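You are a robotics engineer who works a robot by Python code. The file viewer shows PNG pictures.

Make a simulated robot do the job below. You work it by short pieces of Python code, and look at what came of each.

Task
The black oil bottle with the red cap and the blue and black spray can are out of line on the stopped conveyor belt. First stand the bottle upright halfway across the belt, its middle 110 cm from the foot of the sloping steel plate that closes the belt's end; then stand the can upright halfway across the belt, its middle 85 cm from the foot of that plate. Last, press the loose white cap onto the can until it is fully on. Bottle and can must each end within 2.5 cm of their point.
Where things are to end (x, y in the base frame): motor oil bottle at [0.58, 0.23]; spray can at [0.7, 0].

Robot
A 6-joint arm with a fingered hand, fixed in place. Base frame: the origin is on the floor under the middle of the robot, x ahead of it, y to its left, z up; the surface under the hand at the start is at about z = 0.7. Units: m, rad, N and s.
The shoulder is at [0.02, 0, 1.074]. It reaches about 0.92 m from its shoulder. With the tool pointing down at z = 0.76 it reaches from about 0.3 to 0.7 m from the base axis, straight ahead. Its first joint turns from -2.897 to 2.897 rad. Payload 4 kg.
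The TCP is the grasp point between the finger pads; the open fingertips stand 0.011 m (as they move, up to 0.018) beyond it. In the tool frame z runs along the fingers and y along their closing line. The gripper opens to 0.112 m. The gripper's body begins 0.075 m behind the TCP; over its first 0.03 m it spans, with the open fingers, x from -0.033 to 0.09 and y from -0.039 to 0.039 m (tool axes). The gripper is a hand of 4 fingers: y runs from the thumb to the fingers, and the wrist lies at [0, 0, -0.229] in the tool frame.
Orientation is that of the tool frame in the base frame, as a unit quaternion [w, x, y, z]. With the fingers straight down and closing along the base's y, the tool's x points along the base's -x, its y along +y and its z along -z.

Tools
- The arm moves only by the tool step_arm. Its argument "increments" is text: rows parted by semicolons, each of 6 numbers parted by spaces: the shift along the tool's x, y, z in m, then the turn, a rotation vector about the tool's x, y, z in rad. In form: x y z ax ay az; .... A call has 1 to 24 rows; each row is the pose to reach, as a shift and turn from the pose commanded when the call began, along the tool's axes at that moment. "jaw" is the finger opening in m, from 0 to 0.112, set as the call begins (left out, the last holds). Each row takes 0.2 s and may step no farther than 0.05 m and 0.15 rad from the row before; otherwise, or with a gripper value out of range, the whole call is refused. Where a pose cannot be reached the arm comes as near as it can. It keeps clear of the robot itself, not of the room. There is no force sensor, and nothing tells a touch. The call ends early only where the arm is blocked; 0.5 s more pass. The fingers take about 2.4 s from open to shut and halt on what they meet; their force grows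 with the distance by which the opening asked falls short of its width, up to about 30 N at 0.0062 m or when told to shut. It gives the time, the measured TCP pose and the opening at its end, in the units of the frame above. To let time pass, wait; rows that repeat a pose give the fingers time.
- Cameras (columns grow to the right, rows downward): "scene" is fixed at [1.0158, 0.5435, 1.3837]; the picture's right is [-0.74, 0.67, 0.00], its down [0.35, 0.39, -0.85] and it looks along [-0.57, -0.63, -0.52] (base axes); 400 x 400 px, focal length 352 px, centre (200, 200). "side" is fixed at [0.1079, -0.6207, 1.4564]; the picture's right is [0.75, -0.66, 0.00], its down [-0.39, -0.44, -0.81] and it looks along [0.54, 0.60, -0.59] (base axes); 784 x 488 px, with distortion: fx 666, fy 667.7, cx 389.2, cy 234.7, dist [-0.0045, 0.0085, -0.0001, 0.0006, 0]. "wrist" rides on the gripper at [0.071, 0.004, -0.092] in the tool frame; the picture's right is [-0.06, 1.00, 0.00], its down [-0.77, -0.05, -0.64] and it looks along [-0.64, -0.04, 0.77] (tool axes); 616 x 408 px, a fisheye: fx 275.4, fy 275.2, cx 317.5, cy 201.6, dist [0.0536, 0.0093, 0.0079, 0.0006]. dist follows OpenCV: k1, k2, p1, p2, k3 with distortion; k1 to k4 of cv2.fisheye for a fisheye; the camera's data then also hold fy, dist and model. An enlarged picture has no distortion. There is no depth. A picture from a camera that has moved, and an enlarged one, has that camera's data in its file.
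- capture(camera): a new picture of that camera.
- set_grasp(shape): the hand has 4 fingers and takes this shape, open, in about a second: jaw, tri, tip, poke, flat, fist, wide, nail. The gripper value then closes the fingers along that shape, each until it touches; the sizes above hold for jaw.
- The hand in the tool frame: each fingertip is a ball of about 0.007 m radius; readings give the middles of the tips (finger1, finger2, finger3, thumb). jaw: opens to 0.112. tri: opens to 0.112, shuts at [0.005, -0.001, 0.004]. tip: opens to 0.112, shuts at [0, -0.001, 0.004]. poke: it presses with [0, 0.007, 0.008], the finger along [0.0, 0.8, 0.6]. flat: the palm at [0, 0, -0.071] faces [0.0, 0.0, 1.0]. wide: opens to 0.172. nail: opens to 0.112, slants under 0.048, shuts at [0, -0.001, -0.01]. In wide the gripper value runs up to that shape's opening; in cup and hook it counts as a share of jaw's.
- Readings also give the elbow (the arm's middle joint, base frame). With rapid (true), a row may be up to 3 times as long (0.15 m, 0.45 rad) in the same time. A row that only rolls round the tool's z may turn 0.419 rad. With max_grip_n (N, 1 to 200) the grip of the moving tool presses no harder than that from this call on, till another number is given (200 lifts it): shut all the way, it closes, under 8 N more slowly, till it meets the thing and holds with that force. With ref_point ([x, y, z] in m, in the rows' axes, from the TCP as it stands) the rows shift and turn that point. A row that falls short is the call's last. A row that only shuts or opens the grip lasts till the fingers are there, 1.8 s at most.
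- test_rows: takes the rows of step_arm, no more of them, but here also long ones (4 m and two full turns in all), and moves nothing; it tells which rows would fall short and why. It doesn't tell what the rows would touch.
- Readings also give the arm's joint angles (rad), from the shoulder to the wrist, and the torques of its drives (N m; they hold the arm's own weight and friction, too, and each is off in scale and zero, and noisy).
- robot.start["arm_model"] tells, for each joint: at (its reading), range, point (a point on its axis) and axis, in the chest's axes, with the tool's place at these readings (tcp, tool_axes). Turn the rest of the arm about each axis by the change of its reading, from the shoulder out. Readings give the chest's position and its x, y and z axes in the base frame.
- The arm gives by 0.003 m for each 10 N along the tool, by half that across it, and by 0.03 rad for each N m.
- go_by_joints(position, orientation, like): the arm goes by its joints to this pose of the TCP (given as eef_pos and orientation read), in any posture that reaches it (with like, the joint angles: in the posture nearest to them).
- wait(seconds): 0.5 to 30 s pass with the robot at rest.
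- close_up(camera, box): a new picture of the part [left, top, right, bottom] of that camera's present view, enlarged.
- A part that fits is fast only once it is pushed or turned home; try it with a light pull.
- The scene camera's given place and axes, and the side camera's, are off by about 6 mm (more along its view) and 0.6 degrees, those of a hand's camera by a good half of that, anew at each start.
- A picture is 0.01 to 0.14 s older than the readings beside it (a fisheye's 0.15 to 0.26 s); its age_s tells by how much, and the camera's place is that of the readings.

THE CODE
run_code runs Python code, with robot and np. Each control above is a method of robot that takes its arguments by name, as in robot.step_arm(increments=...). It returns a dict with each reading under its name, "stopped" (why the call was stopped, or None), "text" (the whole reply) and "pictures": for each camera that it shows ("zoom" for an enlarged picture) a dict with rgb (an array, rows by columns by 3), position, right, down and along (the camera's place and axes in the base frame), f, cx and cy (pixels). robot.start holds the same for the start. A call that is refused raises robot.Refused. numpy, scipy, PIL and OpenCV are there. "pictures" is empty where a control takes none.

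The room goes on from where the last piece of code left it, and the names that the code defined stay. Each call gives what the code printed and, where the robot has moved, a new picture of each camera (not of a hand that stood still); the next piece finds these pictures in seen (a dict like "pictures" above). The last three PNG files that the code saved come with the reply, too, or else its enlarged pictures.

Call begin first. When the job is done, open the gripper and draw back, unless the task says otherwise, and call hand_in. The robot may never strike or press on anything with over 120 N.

Request:
begin()

```text
The code runs in /workdir/runs/start0.
t: 0.0
eef_pos: [0.54, -0.0406, 1.0273]
orientation: [0.0, 0.0, 1.0, 0.0]
width: 0.1119
shape: jaw
fingertips: [[0.0188, 0.0627, 0.005], [0.0003, 0.0619, 0.0053], [-0.0197, 0.0612, 0.005], [0.0002, -0.0637, 0.0034]]
joint angles: [0.077, 0.578, 0.0, 1.531, 0.0, 1.033, -1.648]
joint torques: [-0.59, -18.97, -0.19, -6.05, 0.18, -0.01, 0.16]
elbow: [0.2608, -0.0168, 1.3802]
chest position: [0.0008, 0.0, 1.0744]
chest axes: [[1.0, 0.0, 0.0], [0.0, 1.0, 0.0], [0.0, 0.0, 1.0]]
at 0 s; pictures: scene, wrist, side
```

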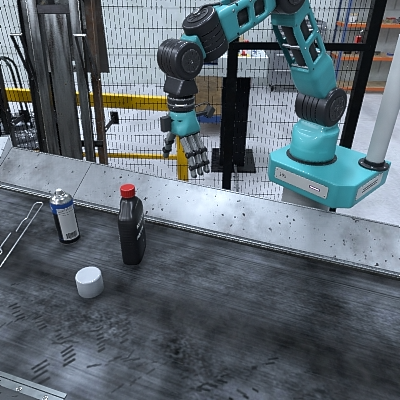

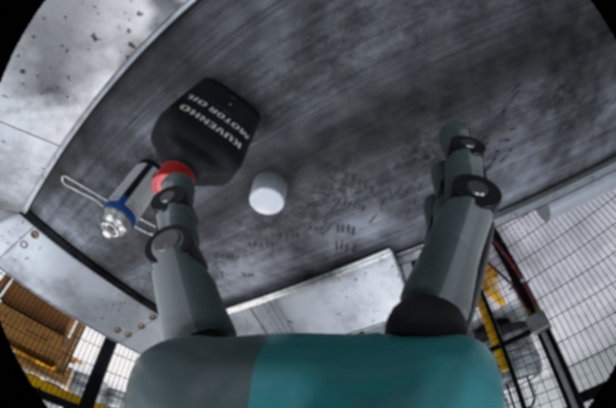

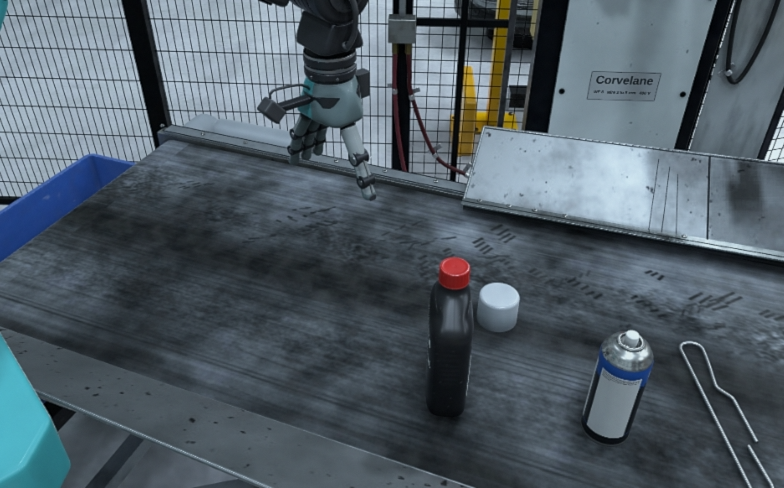

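```python
import json
s=robot.start
print(s.keys())
print(s['arm_model'])
for k,v in s['pictures'].items():
    print(k,{a:(b if a!='rgb' else b.shape) for a,b in v.items()})
r=robot.close_up(camera='side',box=[400,230,700,470])
print(r['text'])
print({a:(b if a!='rgb' else b.shape) for a,b in r['pictures']['zoom'].items()})
Z1=r['pictures']['zoom']
r=robot.close_up(camera='scene',box=[20,160,180,320])
Z2=r['pictures']['zoom']
print({a:(b if a!='rgb' else b.shape) for a,b in r['pictures']['zoom'].items()})
```

```text
dict_keys(['stopped', 'text', 't', 'eef_pos', 'orientation', 'width', 'shape', 'fingertips', 'joint angles', 'joint torques', 'elbow', 'chest position', 'chest axes', 'pictures', 'arm_model'])
{'at': [0.07697, 0.57753, 0.0, 1.5303, 0.0, 1.03358, -1.64777], 'range': [[-2.86234, 2.86234], [-1.46608, 2.05949], [0.0, 0.0], [0.03491, 2.56563], [-1.46608, 1.46608], [-2.00713, 2.00713], [-3.00197, 3.00197]], 'point': [[0.02, 0.0, -0.1647], [0.02, 0.0, 0.0], [0.0834, -0.0049, 0.0976], [0.2626, -0.0187, 0.3051], [0.4734, -0.035, 0.2226], [0.5399, -0.0401, 0.1828], [0.5399, -0.0401, 0.1128]], 'axis': [[0.0, 0.0, -1.0], [0.0769, 0.997, 0.0], [0.0, 0.0, 0.0], [0.0769, 0.997, 0.0], [-0.5101, 0.0394, -0.8592], [0.0769, 0.997, 0.0], [0.0001, 0.0, -1.0]], 'slides': [False, False, False, False, False, False, False], 'tcp': [0.5399, -0.0401, -0.0459], 'tool_axes': [[-1.0, -0.0001, -0.0001], [-0.0001, 1.0, 0.0], [0.0001, 0.0, -1.0]]}
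scene {'position': array([1.0158, 0.5435, 1.3837]), 'right': array([-0.7419,  0.6705,  0.    ]), 'down': array([ 0.3505,  0.3878, -0.8525]), 'along': array([-0.5716, -0.6325, -0.5227]), 'f': 352.3, 'cx': 200.0, 'cy': 200.0, 'age_s': 0.027, 'rgb': (400, 400, 3)}
wrist {'position': array([ 0.4708, -0.0349,  1.1226]), 'right': array([6.44e-02, 9.98e-01, 7.00e-04]), 'down': array([ 0.7642, -0.0497,  0.6431]), 'along': array([ 0.6418, -0.0409, -0.7658]), 'f': 275.4, 'cx': 317.5, 'cy': 201.6, 'fy': 275.2, 'dist': array([0.0536, 0.0093, 0.0079, 0.0006]), 'model': 'fisheye', 'age_s': 0.184, 'rgb': (408, 616, 3)}
side {'position': array([ 0.1079, -0.6207,  1.4564]), 'right': array([ 0.748 , -0.6637,  0.    ]), 'down': array([-0.3924, -0.4423, -0.8065]), 'along': array([ 0.5352,  0.6032, -0.5913]), 'f': 666.0, 'cx': 389.2, 'cy': 234.7, 'fy': 667.7, 'dist': array([-0.0045,  0.0085, -0.0001,  0.0006,  0.    ]), 'model': 'radial', 'age_s': 0.032, 'rgb': (488, 784, 3)}
2.04 times; it has an f, cx and cy of its own
{'position': array([ 0.1079, -0.6207,  1.4564]), 'right': array([ 0.748 , -0.6637,  0.    ]), 'down': array([-0.3924, -0.4423, -0.8065]), 'along': array([ 0.5352,  0.6032, -0.5913]), 'f': 1357.9, 'cx': 64.2, 'cy': 9.5, 'age_s': 0.032, 'rgb': (488, 784, 3)}
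{'position': array([1.0158, 0.5435, 1.3837]), 'right': array([-0.7419,  0.6705,  0.    ]), 'down': array([ 0.3505,  0.3878, -0.8525]), 'along': array([-0.5716, -0.6325, -0.5227]), 'f': 880.8, 'cx': 450.0, 'cy': 100.0, 'age_s': 0.027, 'rgb': (400, 400, 3)}
at 0 s; pictures: 002_zoom.png, 003_zoom.png
```

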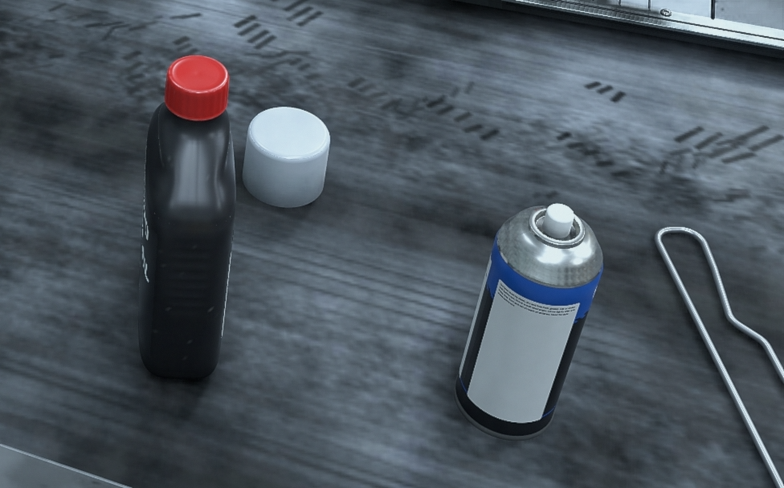

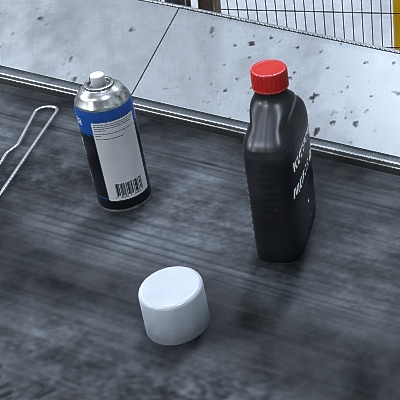

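```python
import cv2
from PIL import Image, ImageDraw
from scipy.spatial.transform import Rotation as Rot
np.set_printoptions(precision=4,suppress=True)
def ray(p,u,v):
    fy=p.get('fy',p['f'])
    x=(u-p['cx'])/p['f']; y=(v-p['cy'])/fy
    m=p.get('model')
    if m=='fisheye':
        td=np.hypot(x,y); k=p['dist']; t=td
        for i in range(20):
            t=td/(1+k[0]*t**2+k[1]*t**4+k[2]*t**6+k[3]*t**8)
        s=np.sin(t)/max(td,1e-9)
        d=np.array([x*s,y*s,np.cos(t)])
    elif m=='radial':
        q=cv2.undistortPoints(np.array([[[u,v]]],float),np.array([[p['f'],0,p['cx']],[0,fy,p['cy']],[0,0,1]]),np.array(p['dist']))[0,0]
        d=np.array([q[0],q[1],1])
    else: d=np.array([x,y,1.])
    D=d[0]*np.array(p['right'])+d[1]*np.array(p['down'])+d[2]*np.array(p['along'])
    return np.array(p['position']),D/np.linalg.norm(D)
def proj(p,P):
    P=np.atleast_2d(np.array(P,float))-p['position']
    x=P@p['right'];y=P@p['down'];z=P@p['along']
    fy=p.get('fy',p['f']); m=p.get('model')
    if m=='fisheye':
        r=np.hypot(x,y);t=np.arctan2(r,z);k=p['dist']
        td=t*(1+k[0]*t**2+k[1]*t**4+k[2]*t**6+k[3]*t**8)
        a=x/np.maximum(r,1e-9)*td;b=y/np.maximum(r,1e-9)*td
    else:
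        a=x/z;b=y/z
        if m=='radial':
            k=p['dist'];r2=a*a+b*b;f=1+k[0]*r2+k[1]*r2*r2
            a,b=a*f+2*k[2]*a*b+k[3]*(r2+2*a*a),b*f+k[2]*(r2+2*b*b)+2*k[3]*a*b
    return np.stack([p['cx']+p['f']*a,p['cy']+fy*b],1)
def tri(*rs):
    A=np.zeros((3,3));b=np.zeros(3)
    for o,d in rs:
        M=np.eye(3)-np.outer(d,d);A+=M;b+=M@o
    P=np.linalg.solve(A,b)
    return P,[round(float(np.linalg.norm(np.cross(P-o,d))),4) for o,d in rs]
def onz(p,u,v,z):
    o,d=ray(p,u,v);return o+d*(z-o[2])/d[2]
W0=s['pictures']['wrist'];S0=s['pictures']['side'];C0=s['pictures']['scene']
print('red top',tri(ray(Z1,198,72),ray(Z2,268,68)))
print('can top',tri(ray(Z1,560,211),ray(Z2,97,74)))
print('cap top',tri(ray(Z1,288,133),ray(Z2,171,288)))
print('cap top',tri(ray(Z1,288,133),ray(Z2,171,288),ray(W0,266,201)))
print('can top',tri(ray(Z1,560,211),ray(Z2,97,74),ray(W0,108,231)))
for nm,box in [('a',[415,245,530,340]),('b',[570,320,680,450]),('c',[410,330,500,430])]:
    r=robot.close_up(camera='side',box=box); globals()['ZS'+nm]=r['pictures']['zoom']
```

```text
red top (array([ 0.6115, -0.1848,  0.9251]), [0.0041, 0.0041])
can top (array([ 0.7243, -0.381 ,  0.8767]), [0.0038, 0.0038])
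cap top (array([ 0.7766, -0.1392,  0.7483]), [0.0049, 0.0049])
cap top (array([ 0.7756, -0.1424,  0.749 ]), [0.0065, 0.0044, 0.004])
can top (array([ 0.722 , -0.3825,  0.8754]), [0.0033, 0.0054, 0.0038])
at 0 s; pictures: 004_zoom.png, 005_zoom.png, 006_zoom.png
```

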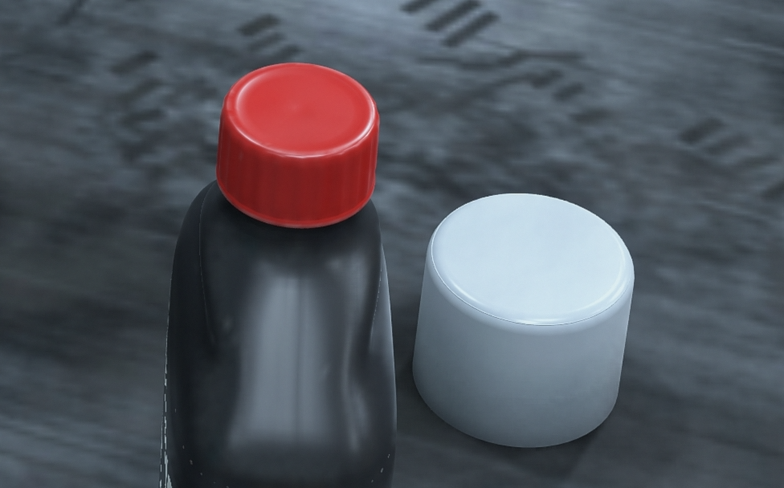

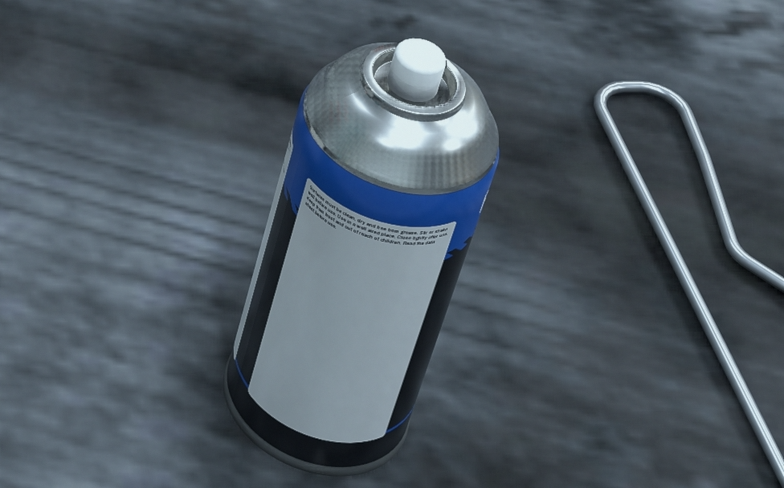

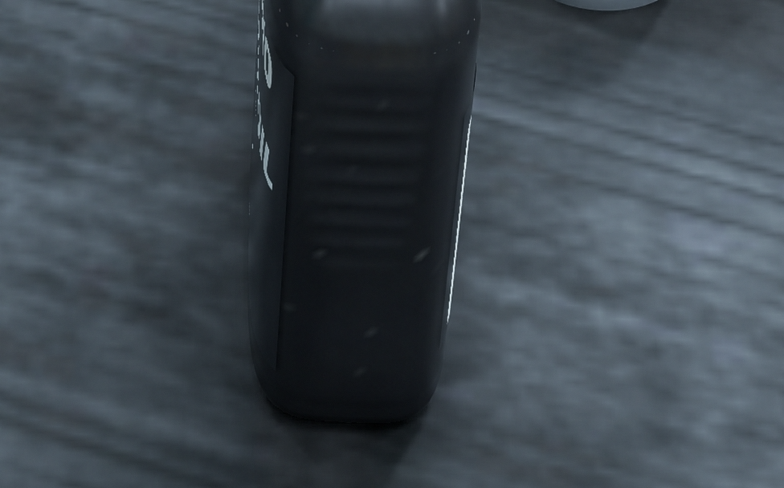

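```python
AM=s['arm_model']; CH=np.array(s['chest position'])
from scipy.optimize import least_squares
def fk(q):
    T=np.eye(4); pts=[]
    for i in range(7):
        ax=np.array(AM['axis'][i]);pt=np.array(AM['point'][i])
        pts.append(T[:3,:3]@pt+T[:3,3]+CH)
        if np.linalg.norm(ax)<.5: continue
        R=Rot.from_rotvec(ax/np.linalg.norm(ax)*(q[i]-AM['at'][i])).as_matrix()
        M=np.eye(4);M[:3,:3]=R;M[:3,3]=pt-R@pt
        T=T@M
    return T[:3,:3]@np.array(AM['tcp'])+T[:3,3]+CH, T[:3,:3]@np.array(AM['tool_axes']).T, pts
RG=np.array(AM['range']);IDX=[0,1,3,4,5,6]
def ik(p,R,q0=None):
    q0=np.array(cur['joint angles'] if q0 is None else q0,float)
    def full(x):
        q=np.zeros(7);q[IDX]=x;return q
    def f(x):
        a,b,_=fk(full(x));return np.r_[a-p,0.2*Rot.from_matrix(b.T@R).as_rotvec()]
    r=least_squares(f,np.clip(q0[IDX],RG[IDX,0]+1e-3,RG[IDX,1]-1e-3),bounds=(RG[IDX,0],RG[IDX,1]))
    return full(r.x),np.linalg.norm(r.fun)
def q2R(q): return Rot.from_quat([q[1],q[2],q[3],q[0]]).as_matrix()
def R2q(R):
    q=Rot.from_matrix(R).as_quat();return [q[3],q[0],q[1],q[2]]
def ori(yaw,tilt,roll=0):
    # yaw: heading of fingers; tilt from straight down; roll 0: camera under/inside, 180: camera on top/outside
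    R0=np.diag([-1.,1,-1])
    return Rot.from_euler('z',yaw,degrees=True).as_matrix()@Rot.from_euler('y',-tilt,degrees=True).as_matrix()@R0@Rot.from_euler('z',roll,degrees=True).as_matrix()
cur=s
CMD=[np.array([0.54,-0.0406,1.0273]),ori(0,0,0)]
def rows_to(wps,step=0.03,astep=0.1):
    p0,R0=CMD; rows=[];pp,Rp=p0,R0
    for p,R in wps:
        p=np.array(p,float); R=Rp if R is None else R
        rv=Rot.from_matrix(Rp.T@R).as_rotvec()
        n=max(1,int(np.ceil(max(np.linalg.norm(p-pp)/step,np.linalg.norm(rv)/astep)-1e-6)))
        for i in range(1,n+1):
            rows.append((pp+(p-pp)*i/n,Rp@Rot.from_rotvec(rv*i/n).as_matrix()))
        pp,Rp=p,R
    return rows
def fmt(rows):
    p0,R0=CMD
    return '; '.join(' '.join('%.5f'%x for x in np.r_[R0.T@(p-p0),Rot.from_matrix(R0.T@R).as_rotvec()]) for p,R in rows)
def show(r=None):
    r=r or cur
    print('t',r['t'],'pos',np.array(r['eef_pos']),'err',np.array(r['eef_pos'])-CMD[0],'rot err',Rot.from_matrix(q2R(r['orientation'])@CMD[1].T).as_rotvec(),'w',r['width'],'stopped',r['stopped'])
    print(' q',r['joint angles'],'tq',r['joint torques'])
def go(wps,step=0.03,astep=0.1,**kw):
    global cur
    rows=rows_to(wps,step,astep)
    while rows:
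        ch,rows=rows[:24],rows[24:]
        cur=robot.step_arm(increments=fmt(ch),**kw)
        if cur['stopped']:
            print('STOPPED',cur['text']); CMD[0]=np.array(cur['eef_pos']);CMD[1]=q2R(cur['orientation']); break
        CMD[0],CMD[1]=ch[-1]
    show(); return cur
def check(wps):
    q=cur['joint angles']
    for p,R in rows_to(wps,0.06,0.25):
        q,e=ik(p,R,q); print(p,q.round(2),round(e,4))
print(fk(s['joint angles'])[:2])
for nm,p,R in [('bottle top',[0.61,-0.185,0.91],ori(37,0,0)),('bottle top180',[0.61,-0.185,0.91],ori(37,0,180)),('bottle side',[0.61,-0.185,0.82],ori(37,60,180)),('bottle side',[0.58,0.23,0.82],ori(37,60,180)),('can',[0.722,-0.382,0.80],ori(-28,70,180)),('can',[0.722,-0.382,0.80],ori(-28,90,180)),('can end',[0.7,0,0.80],ori(0,70,180)),('can end',[0.7,0,0.80],ori(0,90,180)),('cap',[0.776,-0.142,0.73],ori(-10,35,180))]:
    print(nm,*ik(np.array(p),R,[0,0.6,0,1.5,0,0.5,1.5 if nm!='bottle top' else -1.5]))
```

```text
(array([ 0.5406, -0.0401,  1.0281]), array([[-1.    , -0.0003, -0.0005],
       [-0.0003,  1.    ,  0.    ],
       [ 0.0005,  0.    , -1.    ]]))
bottle top [ 0.3042  0.9669  0.      1.1528  0.      1.0218 -2.5207] 6.540899591394786e-10
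bottle top180 [0.3042 0.9669 0.     1.1529 0.     1.0217 0.6209] 1.0353270703577107e-10
bottle side [ 0.7405  1.2539  0.      1.4639 -1.0215  0.0608  0.4564] 4.241311746954389e-09
bottle side [-0.1563  1.0984  0.      1.9965 -0.6504 -0.8334  0.7977] 2.7168611942595006e-09
can [ 0.5051  1.3809  0.      1.1862 -0.0194 -0.6471  1.5536] 3.746786387119066e-09
can [ 0.5083  1.5527  0.      1.0744 -0.0399 -1.056   1.5362] 4.5502967894944823e-11
can end [-0.      1.2285  0.      1.7494  0.     -1.0581  1.5709] 6.034364127463282e-14
can end [ 0.      1.4155  0.      1.6469 -0.0001 -1.4917  1.5708] 3.1291394197428326e-09
cap [ 0.1892  1.426   0.      0.8864 -0.0086  0.2183  1.5607] 1.4921787115823431e-09
at 0 s; pictures: none, as the robot has not moved
```

```python
VIEWS=[]
def snap(name=None,cam='wrist'):
    r=robot.capture(camera=cam);p=r['pictures'][cam]
    if cam=='wrist':
        p['tcp']=np.array(cur['eef_pos']);p['R']=q2R(cur['orientation']);VIEWS.append(p)
    if name: Image.fromarray(p['rgb']).save(name+'.png')
    return p
W0['tcp']=np.array(s['eef_pos']);W0['R']=q2R(s['orientation']);VIEWS.append(W0)
go([([0.56,-0.10,1.06],ori(0,0,90))],astep=0.14)
robot.wait(seconds=0.5);snap('v1')
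go([([0.62,-0.12,1.06],ori(-10,25,180))],astep=0.14)
robot.wait(seconds=0.5);snap('v2')
go([([0.66,-0.32,1.04],ori(-26,35,180))],astep=0.14)
robot.wait(seconds=0.5);snap('v3')
```

```text
t 2.8 pos [ 0.5606 -0.0999  1.0603] err [0.0006 0.0001 0.0003] rot err [ 0.      0.     -0.0028] w 0.1119 stopped None
 q [0.182, 0.623, 0.0, 1.333, -0.005, 1.185, -0.175] tq [-1.21, -20.05, 0.16, -6.3, 0.3, 0.01, 0.15]
t 6.5 pos [ 0.6203 -0.12    1.0616] err [0.0003 0.     0.0016] rot err [-0.0004 -0.0005  0.0002] w 0.1119 stopped None
 q [0.204, 0.548, 0.0, 1.543, -0.016, 0.611, 1.552] tq [-0.89, -18.47, -0.29, -6.47, 0.27, -0.28, 0.19]
t 8.9 pos [ 0.6615 -0.3193  1.043 ] err [0.0015 0.0007 0.003 ] rot err [ 0.0028 -0.0002  0.0023] w 0.1119 stopped None
 q [0.469, 0.773, 0.0, 1.243, -0.014, 0.515, 1.564] tq [-1.04, -22.96, 0.02, -6.57, 0.29, -0.61, 0.18]
at 9 s; pictures: scene, wrist, side, v1.png, v2.png, v3.png
```

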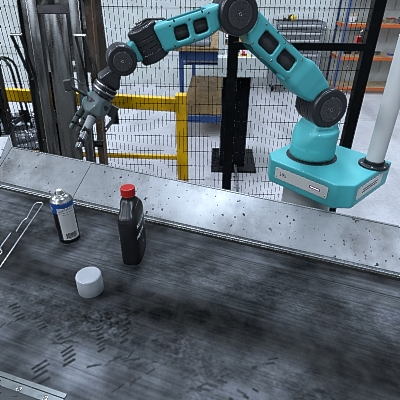

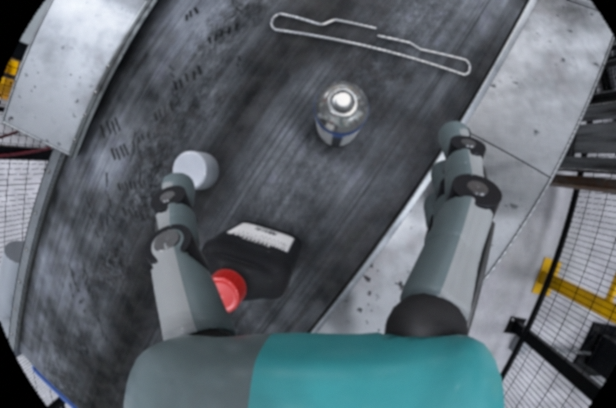

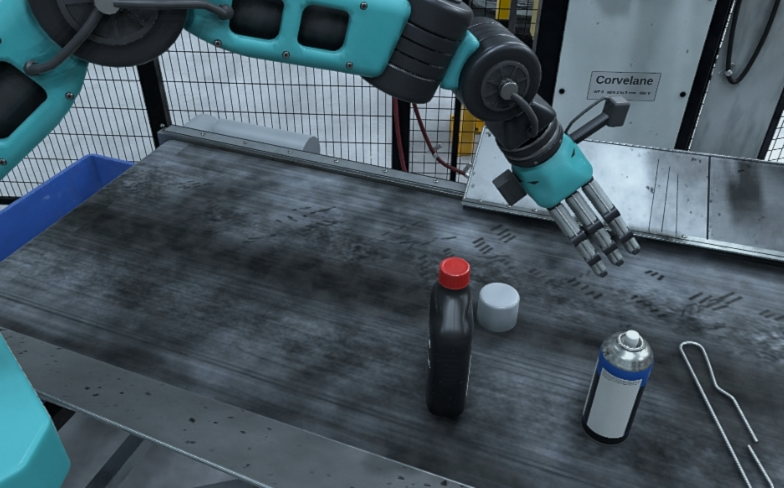

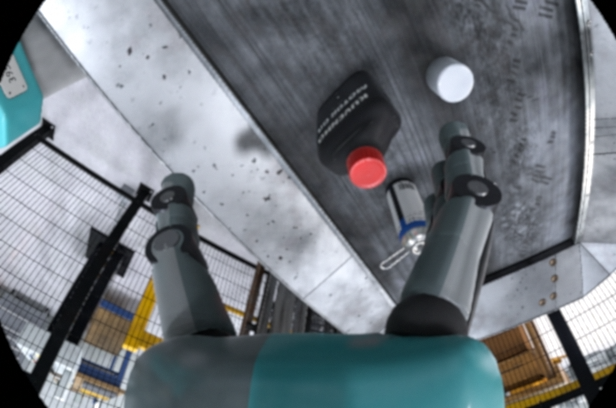

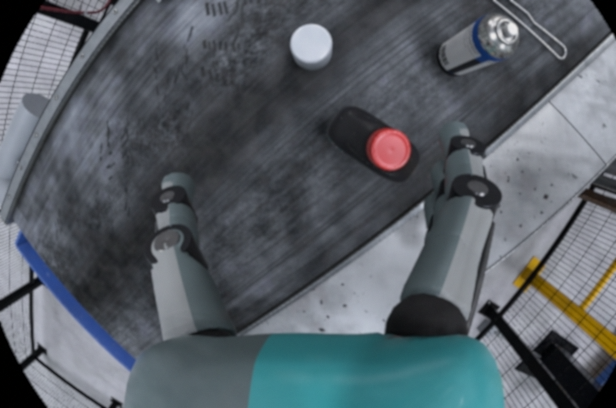

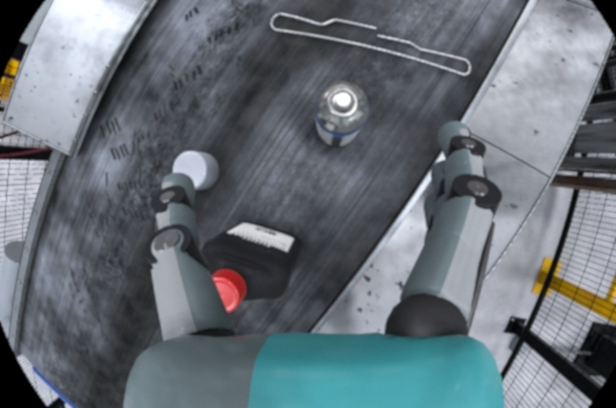

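```python
V0,V1,V2,V3=VIEWS
print('red',tri(ray(V1,368,172),ray(V2,390,150),ray(Z1,198,72),ray(Z2,268,68)))
print('red',tri(ray(V1,368,172),ray(V2,390,150)))
print('cap',tri(ray(V0,266,201),ray(V1,456,82),ray(V2,311,44),ray(V3,191,168)))
print('can',tri(ray(V0,108,231),ray(V2,509,31),ray(V3,343,98)))
S=seen['side'];p=np.array(cur['eef_pos']);R=q2R(cur['orientation'])
print(proj(S,V3['position']),proj(S,[p+R@np.array(t) for t in cur['fingertips']]),cur['fingertips'])
r=robot.close_up(camera='side',box=[440,60,690,300]);Z=r['pictures']['zoom']
im=Image.fromarray(Z['rgb']);d=ImageDraw.Draw(im)
for t in cur['fingertips']+[[0.071,0.004,-0.092],[0,0,-0.229],[0,0,-0.075],[-0.033,0,-0.116],[-0.06,0,-0.116],[0.09,0,-0.1]]:
    u,v=proj(Z,p+R@np.array(t))[0];d.ellipse([u-3,v-3,u+3,v+3],outline='red')
im.save('hand.png')
```

```text
red (array([ 0.6116, -0.1833,  0.9245]), [0.0039, 0.004, 0.0031, 0.0051])
red (array([ 0.6111, -0.1832,  0.9223]), [0.0038, 0.0038])
cap (array([ 0.7813, -0.1418,  0.7441]), [0.0062, 0.0044, 0.0056, 0.0051])
can (array([ 0.7267, -0.3833,  0.868 ]), [0.0065, 0.0042, 0.0048])
[[615.4319 124.1208]] [[634.9322 244.9871]
 [619.1547 255.4425]
 [602.162  266.3838]
 [560.3403 190.0772]] [[0.0188, 0.0627, 0.005], [0.0003, 0.0619, 0.0053], [-0.0197, 0.0612, 0.005], [0.0002, -0.0637, 0.0034]]
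at 9 s; pictures: hand.png
```

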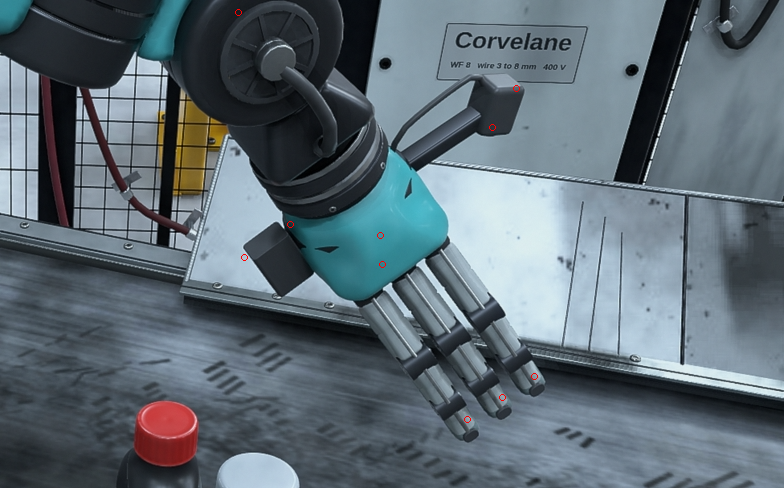

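```python
X0,X1,Y0,Y1,RS=0.2,1.3,-0.9,0.7,0.002
def rect(p,z=0.70,box=(X0,X1,Y0,Y1),rs=RS):
    xs=np.arange(box[1],box[0],-rs);ys=np.arange(box[3],box[2],-rs)
    XX,YY=np.meshgrid(xs,ys,indexing='ij')
    P=np.stack([XX.ravel(),YY.ravel(),np.full(XX.size,z)],1)
    uv=proj(p,P)
    if p.get('model')!='fisheye':
        uv[(P-p['position'])@p['along']<0.05]=-10
    uv=uv.reshape(*XX.shape,2).astype(np.float32)
    return cv2.remap(p['rgb'],uv[...,0],uv[...,1],cv2.INTER_CUBIC)
ims=[rect(p) for p in [V0,V1,V2,V3,S0,C0]]
Image.fromarray(np.vstack([np.hstack(ims[0:2]),np.hstack(ims[2:4]),np.hstack(ims[4:6])])).save('rect.png')
```

```text
at 9 s; pictures: rect.png
```

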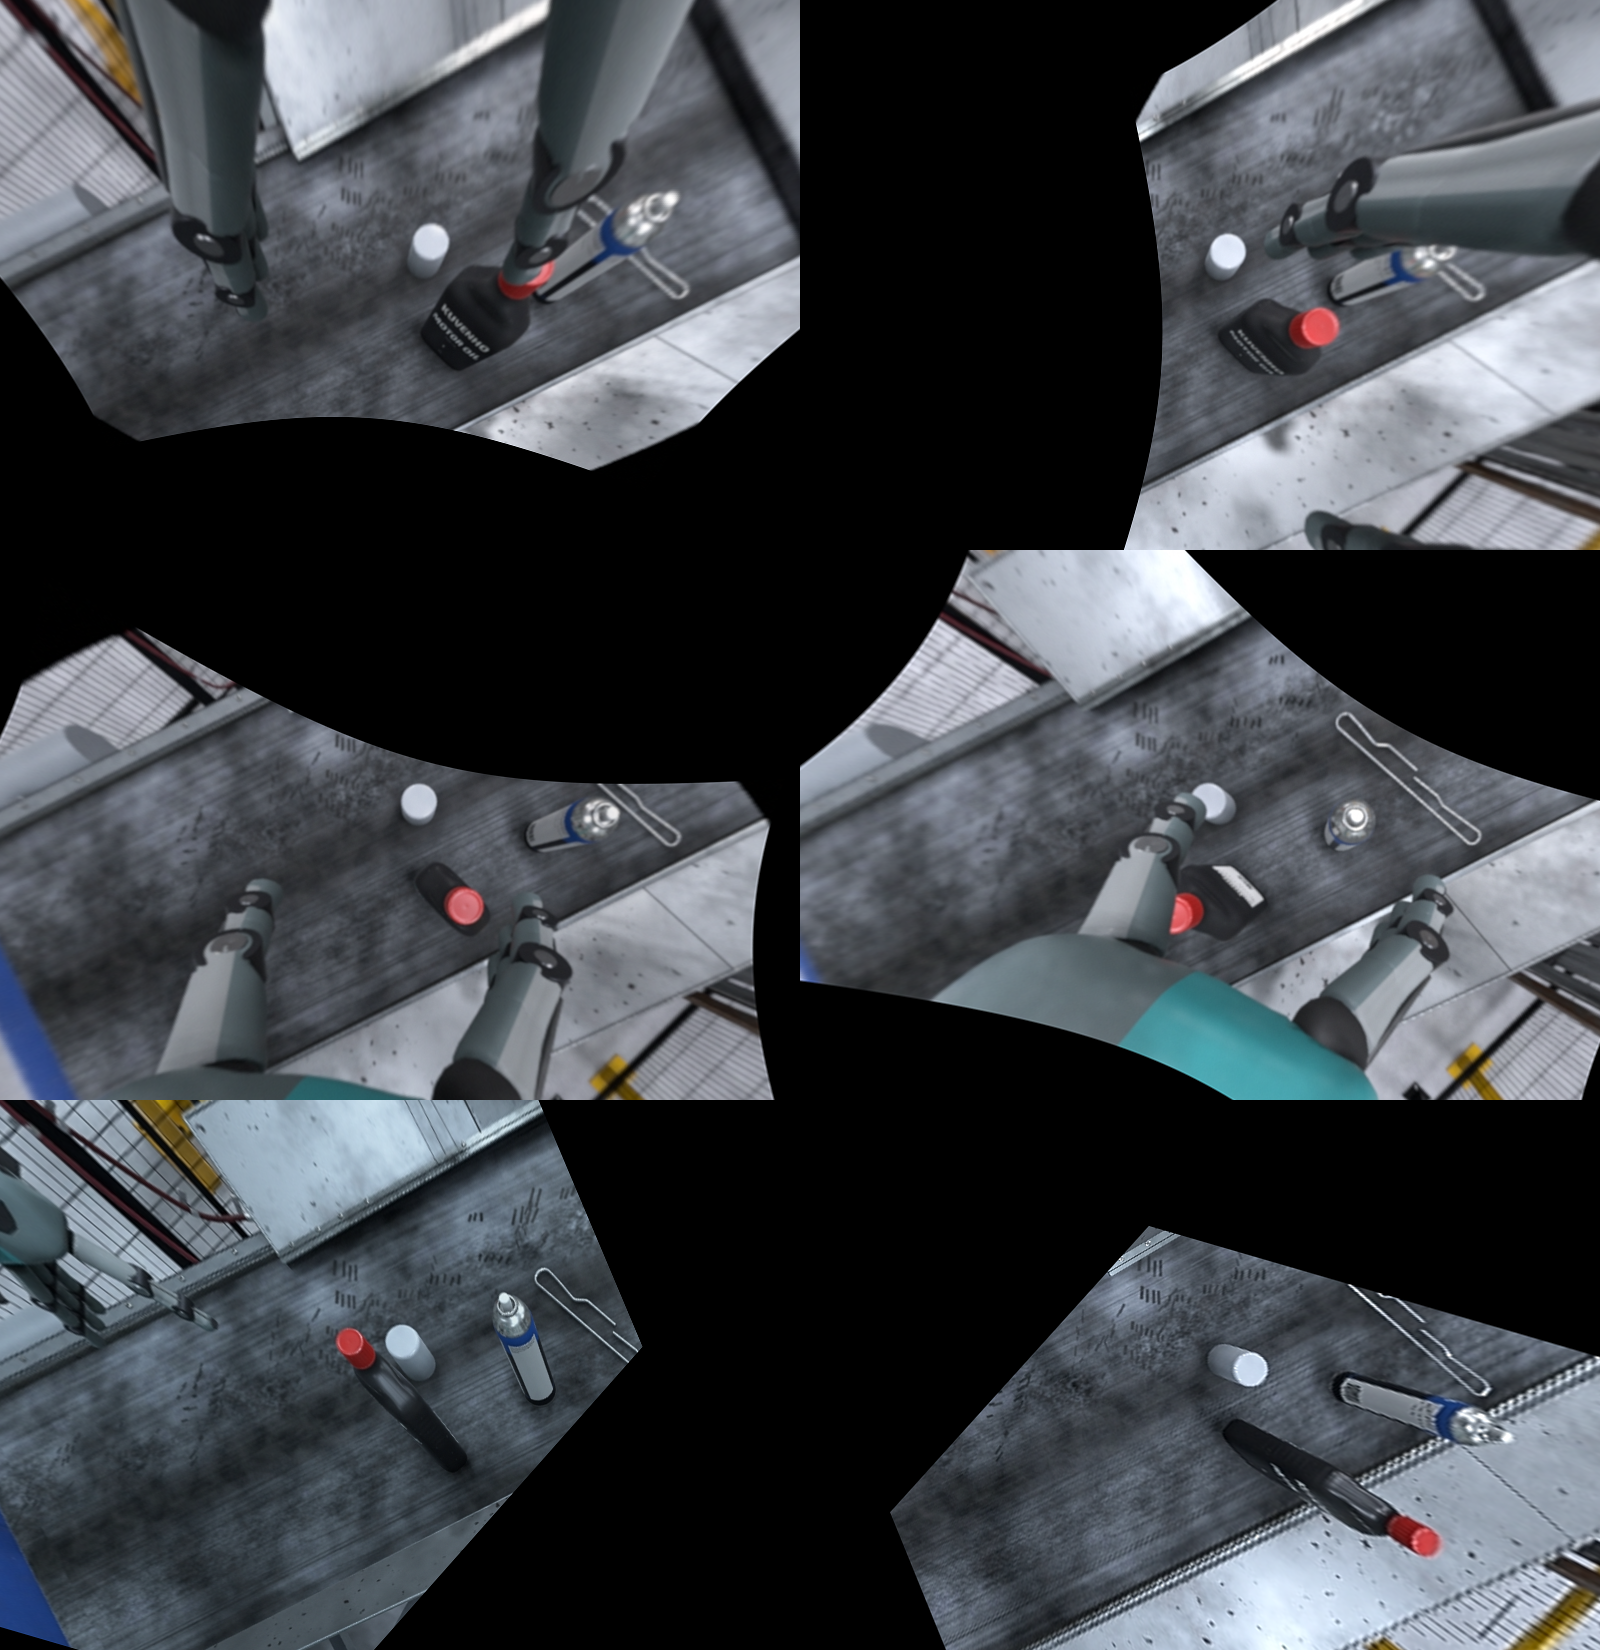

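```python
go([([0.74,-0.22,1.02],ori(-20,50,180))],astep=0.14)
robot.wait(seconds=0.5);V4=snap('v4')
go([([0.70,0.05,1.02],ori(0,35,180))],astep=0.14)
robot.wait(seconds=0.5);V5=snap('v5')
go([([0.66,0.0,1.02],ori(0,15,90))],astep=0.14)
robot.wait(seconds=0.5);V6=snap('v6')
S1=snap(cam='side');C1=snap(cam='scene')
```

```text
t 10.8 pos [ 0.74   -0.2195  1.0206] err [0.     0.0005 0.0006] rot err [ 0.0025  0.0022 -0.0026] w 0.1119 stopped None
 q [0.272, 0.822, 0.0, 1.361, 0.059, 0.089, 1.616] tq [-0.16, -23.64, -0.17, -6.22, 0.22, -0.7, 0.16]
t 13.6 pos [0.6989 0.0513 1.0206] err [-0.0011  0.0013  0.0006] rot err [-0.0013  0.0015 -0.0025] w 0.1119 stopped None
 q [-0.103, 0.703, 0.0, 1.461, 0.066, 0.367, 1.634] tq [-0.33, -21.04, -0.35, -6.59, 0.23, -0.39, 0.11]
t 16.9 pos [ 0.6592 -0.0007  1.0209] err [-0.0008 -0.0007  0.0009] rot err [ 0.0007 -0.0034  0.0058] w 0.1119 stopped None
 q [0.0, 0.744, 0.0, 1.264, -0.003, 0.871, -0.002] tq [-0.96, -22.04, -0.11, -6.18, 0.26, -0.28, 0.18]
at 17 s; pictures: scene, wrist, side, v4.png, v5.png, v6.png
```

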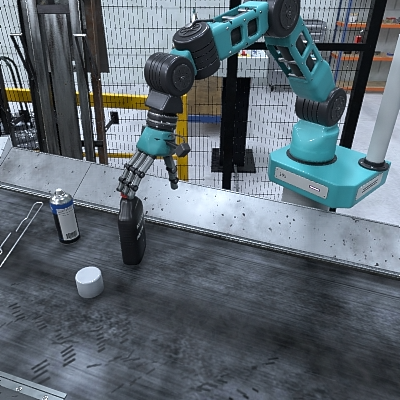

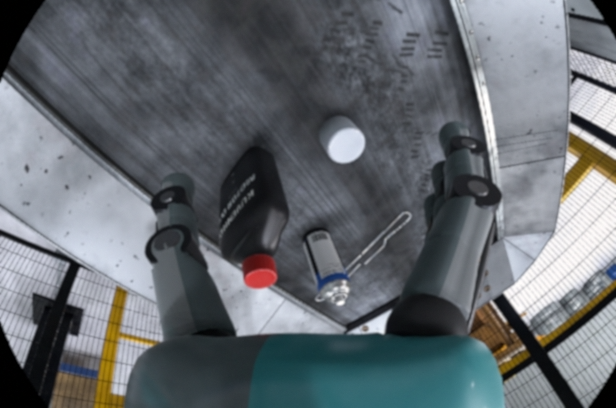

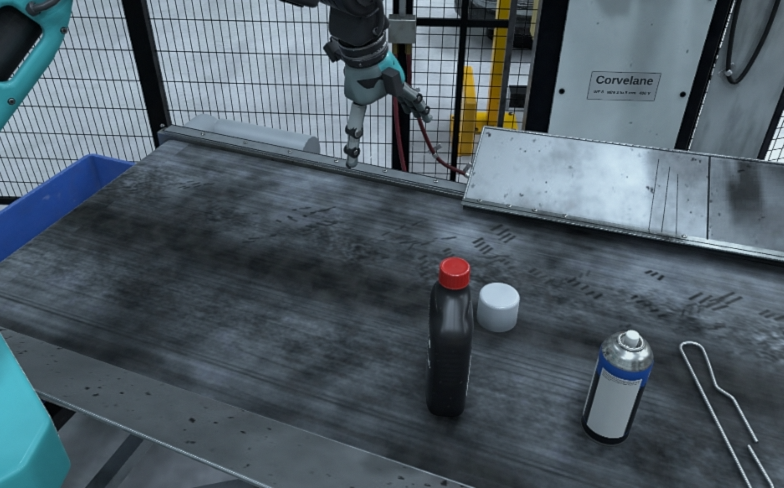

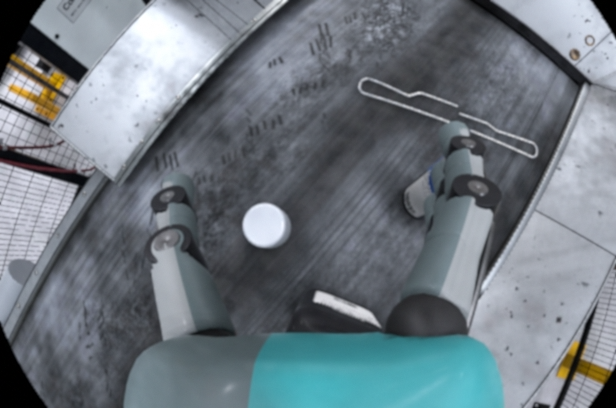

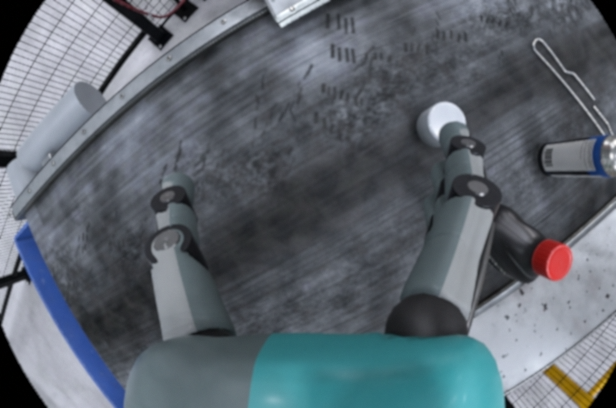

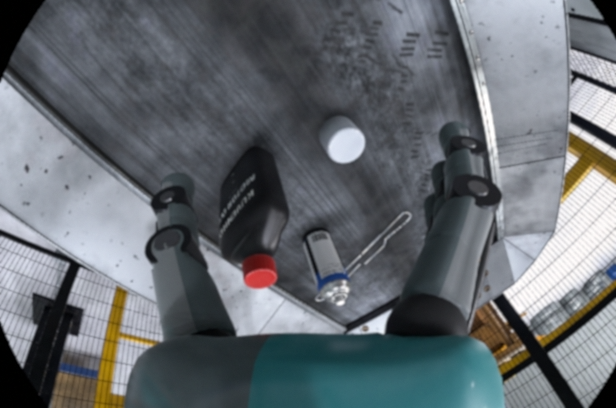

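```python
def hp(im):
    g=cv2.cvtColor(im,cv2.COLOR_RGB2GRAY).astype(np.float32)
    return cv2.GaussianBlur(g,(0,0),1.2)-cv2.GaussianBlur(g,(0,0),8)
cams=VIEWS+[S1,C1]; kinds=['w']*len(VIEWS)+['s','c']
RI=[hp(rect(p)) for p in cams]
def onbelt(x,y):
    n=np.array([0.887,0.463]);t=np.array([0.463,-0.887])
    d=np.array([x,y])-[0.7,0]
    return abs(d@n)<0.23 and -0.55<d@t<0.75
obs=[];pts=[];h=18;sr=12
ref=len(VIEWS)
for i in range(40,510,18):
  for j in range(40,760,18):
    x=X1-i*RS;y=Y1-j*RS
    if not onbelt(x,y):continue
    T=RI[ref][i-h:i+h+1,j-h:j+h+1]
    if T.std()<1.5 or T.std()>14: continue
    o=[]
    for k in range(len(cams)):
        if k==ref: o.append((k,proj(cams[k],[x,y,0.7])[0]));continue
        M=cv2.matchTemplate(RI[k][i-h-sr:i+h+sr+1,j-h-sr:j+h+sr+1],T,cv2.TM_CCOEFF_NORMED)
        a,b=np.unravel_index(M.argmax(),M.shape)
        if M[a,b]>0.8 and 0<a<2*sr and 0<b<2*sr:
            da=0.5*(M[a-1,b]-M[a+1,b])/(M[a-1,b]-2*M[a,b]+M[a+1,b]);db=0.5*(M[a,b-1]-M[a,b+1])/(M[a,b-1]-2*M[a,b]+M[a,b+1])
            o.append((k,proj(cams[k],[x-(a+da-sr)*RS,y-(b+db-sr)*RS,0.7])[0]))
    if len(o)>=3: obs.append(o);pts.append([x,y])
print(len(obs),np.bincount([k for o in obs for k,_ in o]))
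def corr(p,kind,x):
    d={'w':x[0:6],'s':x[6:12],'c':x[12:18]}[kind]
    B=np.stack([p['right'],p['down'],p['along']],1)
    q=dict(p);q['position']=np.array(p['position'])+B@d[:3]
    B=B@Rot.from_rotvec(d[3:]).as_matrix()
    q['right'],q['down'],q['along']=B.T
    return q
def rays(p,uv): return np.array([ray(p,*u)[1] for u in uv])
# camera-frame rays
OB=[]
for k,p in enumerate(cams):
    ids=[n for n,o in enumerate(obs) for kk,uv in o if kk==k];uv=[uv for o in obs for kk,uv in o if kk==k]
    B=np.stack([p['right'],p['down'],p['along']],1)
    OB.append((np.array(ids,int),rays(p,uv)@B if ids else np.zeros((0,3))))
def res(x,full=False):
    out=[];S=np.zeros((len(obs),2));N=np.zeros(len(obs));PP=[]
    for k,p in enumerate(cams):
        q=corr(p,kinds[k],x);B=np.stack([q['right'],q['down'],q['along']],1)
        ids,d=OB[k];D=d@B.T;P=q['position']+D*((x[18]-q['position'][2])/D[:,2])[:,None]
        PP.append(P[:,:2]);S[ids]+=P[:,:2];N[ids]+=1
    S/=N[:,None]
    out=[(PP[k]-S[OB[k][0]]).ravel()/0.002 for k in range(len(cams))]
    if full: return [np.round(np.median(np.abs(o))*2,2) if len(o) else 0 for o in out]
    sg=np.r_[[.003]*3,[.005]*3,[.005,.005,.008],[.009]*3,[.005,.005,.008],[.009]*3]
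    return np.r_[np.concatenate(out),x[:18]/sg]
x0=np.r_[np.zeros(18),0.7]
sol=least_squares(res,x0,loss='soft_l1',x_scale=0.005);CAL=sol.x
print(CAL[:18].reshape(3,6),CAL[18]);print(res(x0,1),res(CAL,1))
cw=lambda p:corr(p,'w',CAL);cs=lambda p:corr(p,'s',CAL);cc=lambda p:corr(p,'c',CAL)
print('red',tri(ray(cw(V1),368,172),ray(cw(V2),390,150),ray(cs(Z1),198,72),ray(cc(Z2),268,68)))
print('cap',tri(ray(cw(V0),266,201),ray(cw(V1),456,82),ray(cw(V2),311,44),ray(cw(V3),191,168),ray(cs(Z1),288,133),ray(cc(Z2),171,288)))
print('can',tri(ray(cw(V0),108,231),ray(cw(V2),509,31),ray(cw(V3),343,98),ray(cs(Z1),560,211),ray(cc(Z2),97,74)))
```

```text
242 [144  49 157 150 108 142  53 242 107]
[[ 0.0044  0.0009 -0.0021 -0.0027  0.0035 -0.0013]
 [ 0.0002 -0.0031  0.0012 -0.0006  0.0079  0.0012]
 [-0.0017  0.0022 -0.0079  0.0006  0.0071  0.0003]] 0.6998174642926743
[np.float64(3.6), np.float64(2.9), np.float64(3.77), np.float64(3.45), np.float64(3.7), np.float64(3.67), np.float64(3.08), np.float64(4.46), np.float64(3.96)] [np.float64(0.43), np.float64(0.56), np.float64(0.24), np.float64(0.25), np.float64(0.24), np.float64(0.34), np.float64(0.9), np.float64(0.16), np.float64(0.23)]
red (array([ 0.6131, -0.1853,  0.9257]), [0.0003, 0.0008, 0.0015, 0.0015])
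cap (array([ 0.7806, -0.1417,  0.7465]), [0.0011, 0.0016, 0.0019, 0.004, 0.0017, 0.0023])
can (array([ 0.7248, -0.3828,  0.8746]), [0.0028, 0.0031, 0.0028, 0.0032, 0.0017])
at 17 s; pictures: none, as the robot has not moved
```

```python
def circ(c,r,z,n=60):
    a=np.linspace(0,2*np.pi,n);return np.stack([c[0]+r*np.cos(a),c[1]+r*np.sin(a),np.full(n,z)],1)
def rrect(c,L,W,yaw,z):
    a=np.radians(yaw);u=np.array([np.cos(a),np.sin(a),0]);v=np.array([-np.sin(a),np.cos(a),0]);C=np.array([c[0],c[1],z])
    k=[C+i*u*L/2+j*v*W/2 for i,j in [(1,1),(1,-1),(-1,-1),(-1,1),(1,1)]]
    return np.vstack([np.linspace(k[i],k[i+1],10) for i in range(4)])
def over(p,curves,sc=1,crop=None):
    im=Image.fromarray(p['rgb']); 
    if sc!=1: im=im.resize((im.width*sc,im.height*sc),Image.BICUBIC)
    d=ImageDraw.Draw(im)
    for c in curves:
        uv=(proj(p,c)+0.5)*sc-0.5
        for u,v in uv: d.ellipse([u-.7,v-.7,u+.7,v+.7],fill=(255,255,0))
    if crop: im=im.crop([x*sc for x in crop])
    return im
def tile(ims,name,cols=2):
    w=max(i.width for i in ims);h=max(i.height for i in ims);rows=(len(ims)+cols-1)//cols
    o=Image.new('RGB',(w*cols,h*rows))
    for n,i in enumerate(ims):o.paste(i,((n%cols)*w,(n//cols)*h))
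    o.save(name)
capc=[0.781,-0.1415];canc=[0.725,-0.383];botc=[0.613,-0.185]
cv_=[circ(capc,0.032,0.7),circ(capc,0.032,0.748),circ(canc,0.033,0.7),circ(canc,0.033,0.84),circ(canc,0.007,0.875),circ(botc,0.019,0.9255),rrect(botc,0.1,0.05,39,0.7),rrect(botc,0.1,0.05,39,0.85)]
tile([over(cs(Z1),cv_),over(cc(Z2),cv_),over(cs(ZSa),cv_),over(cs(ZSb),cv_),over(cw(V2),cv_,3,[280,10,540,190]),over(cw(V0),cv_,3,[80,70,320,250])],'ov.png')
a=rect(cw(V4),box=(0.2,1.4,-1.0,0.6));b=rect(cw(V5),box=(0.2,1.4,-1.0,0.6))
out=[]
for a in [rect(cw(v),box=(0.2,1.4,-1.0,0.6)) for v in (V4,V5,V0)]+[rect(cs(S1),box=(0.2,1.4,-1.0,0.6))]:
    im=Image.fromarray(a);d=ImageDraw.Draw(im)
    for x,y in [(0.58,0.23),(0.7,0)]:
        u,v=(0.6-y)/RS,(1.4-x)/RS;d.ellipse([u-3,v-3,u+3,v+3],fill='yellow')
    out.append(im)
tile(out,'belt.png')
```

```text
at 17 s; pictures: ov.png, belt.png
```

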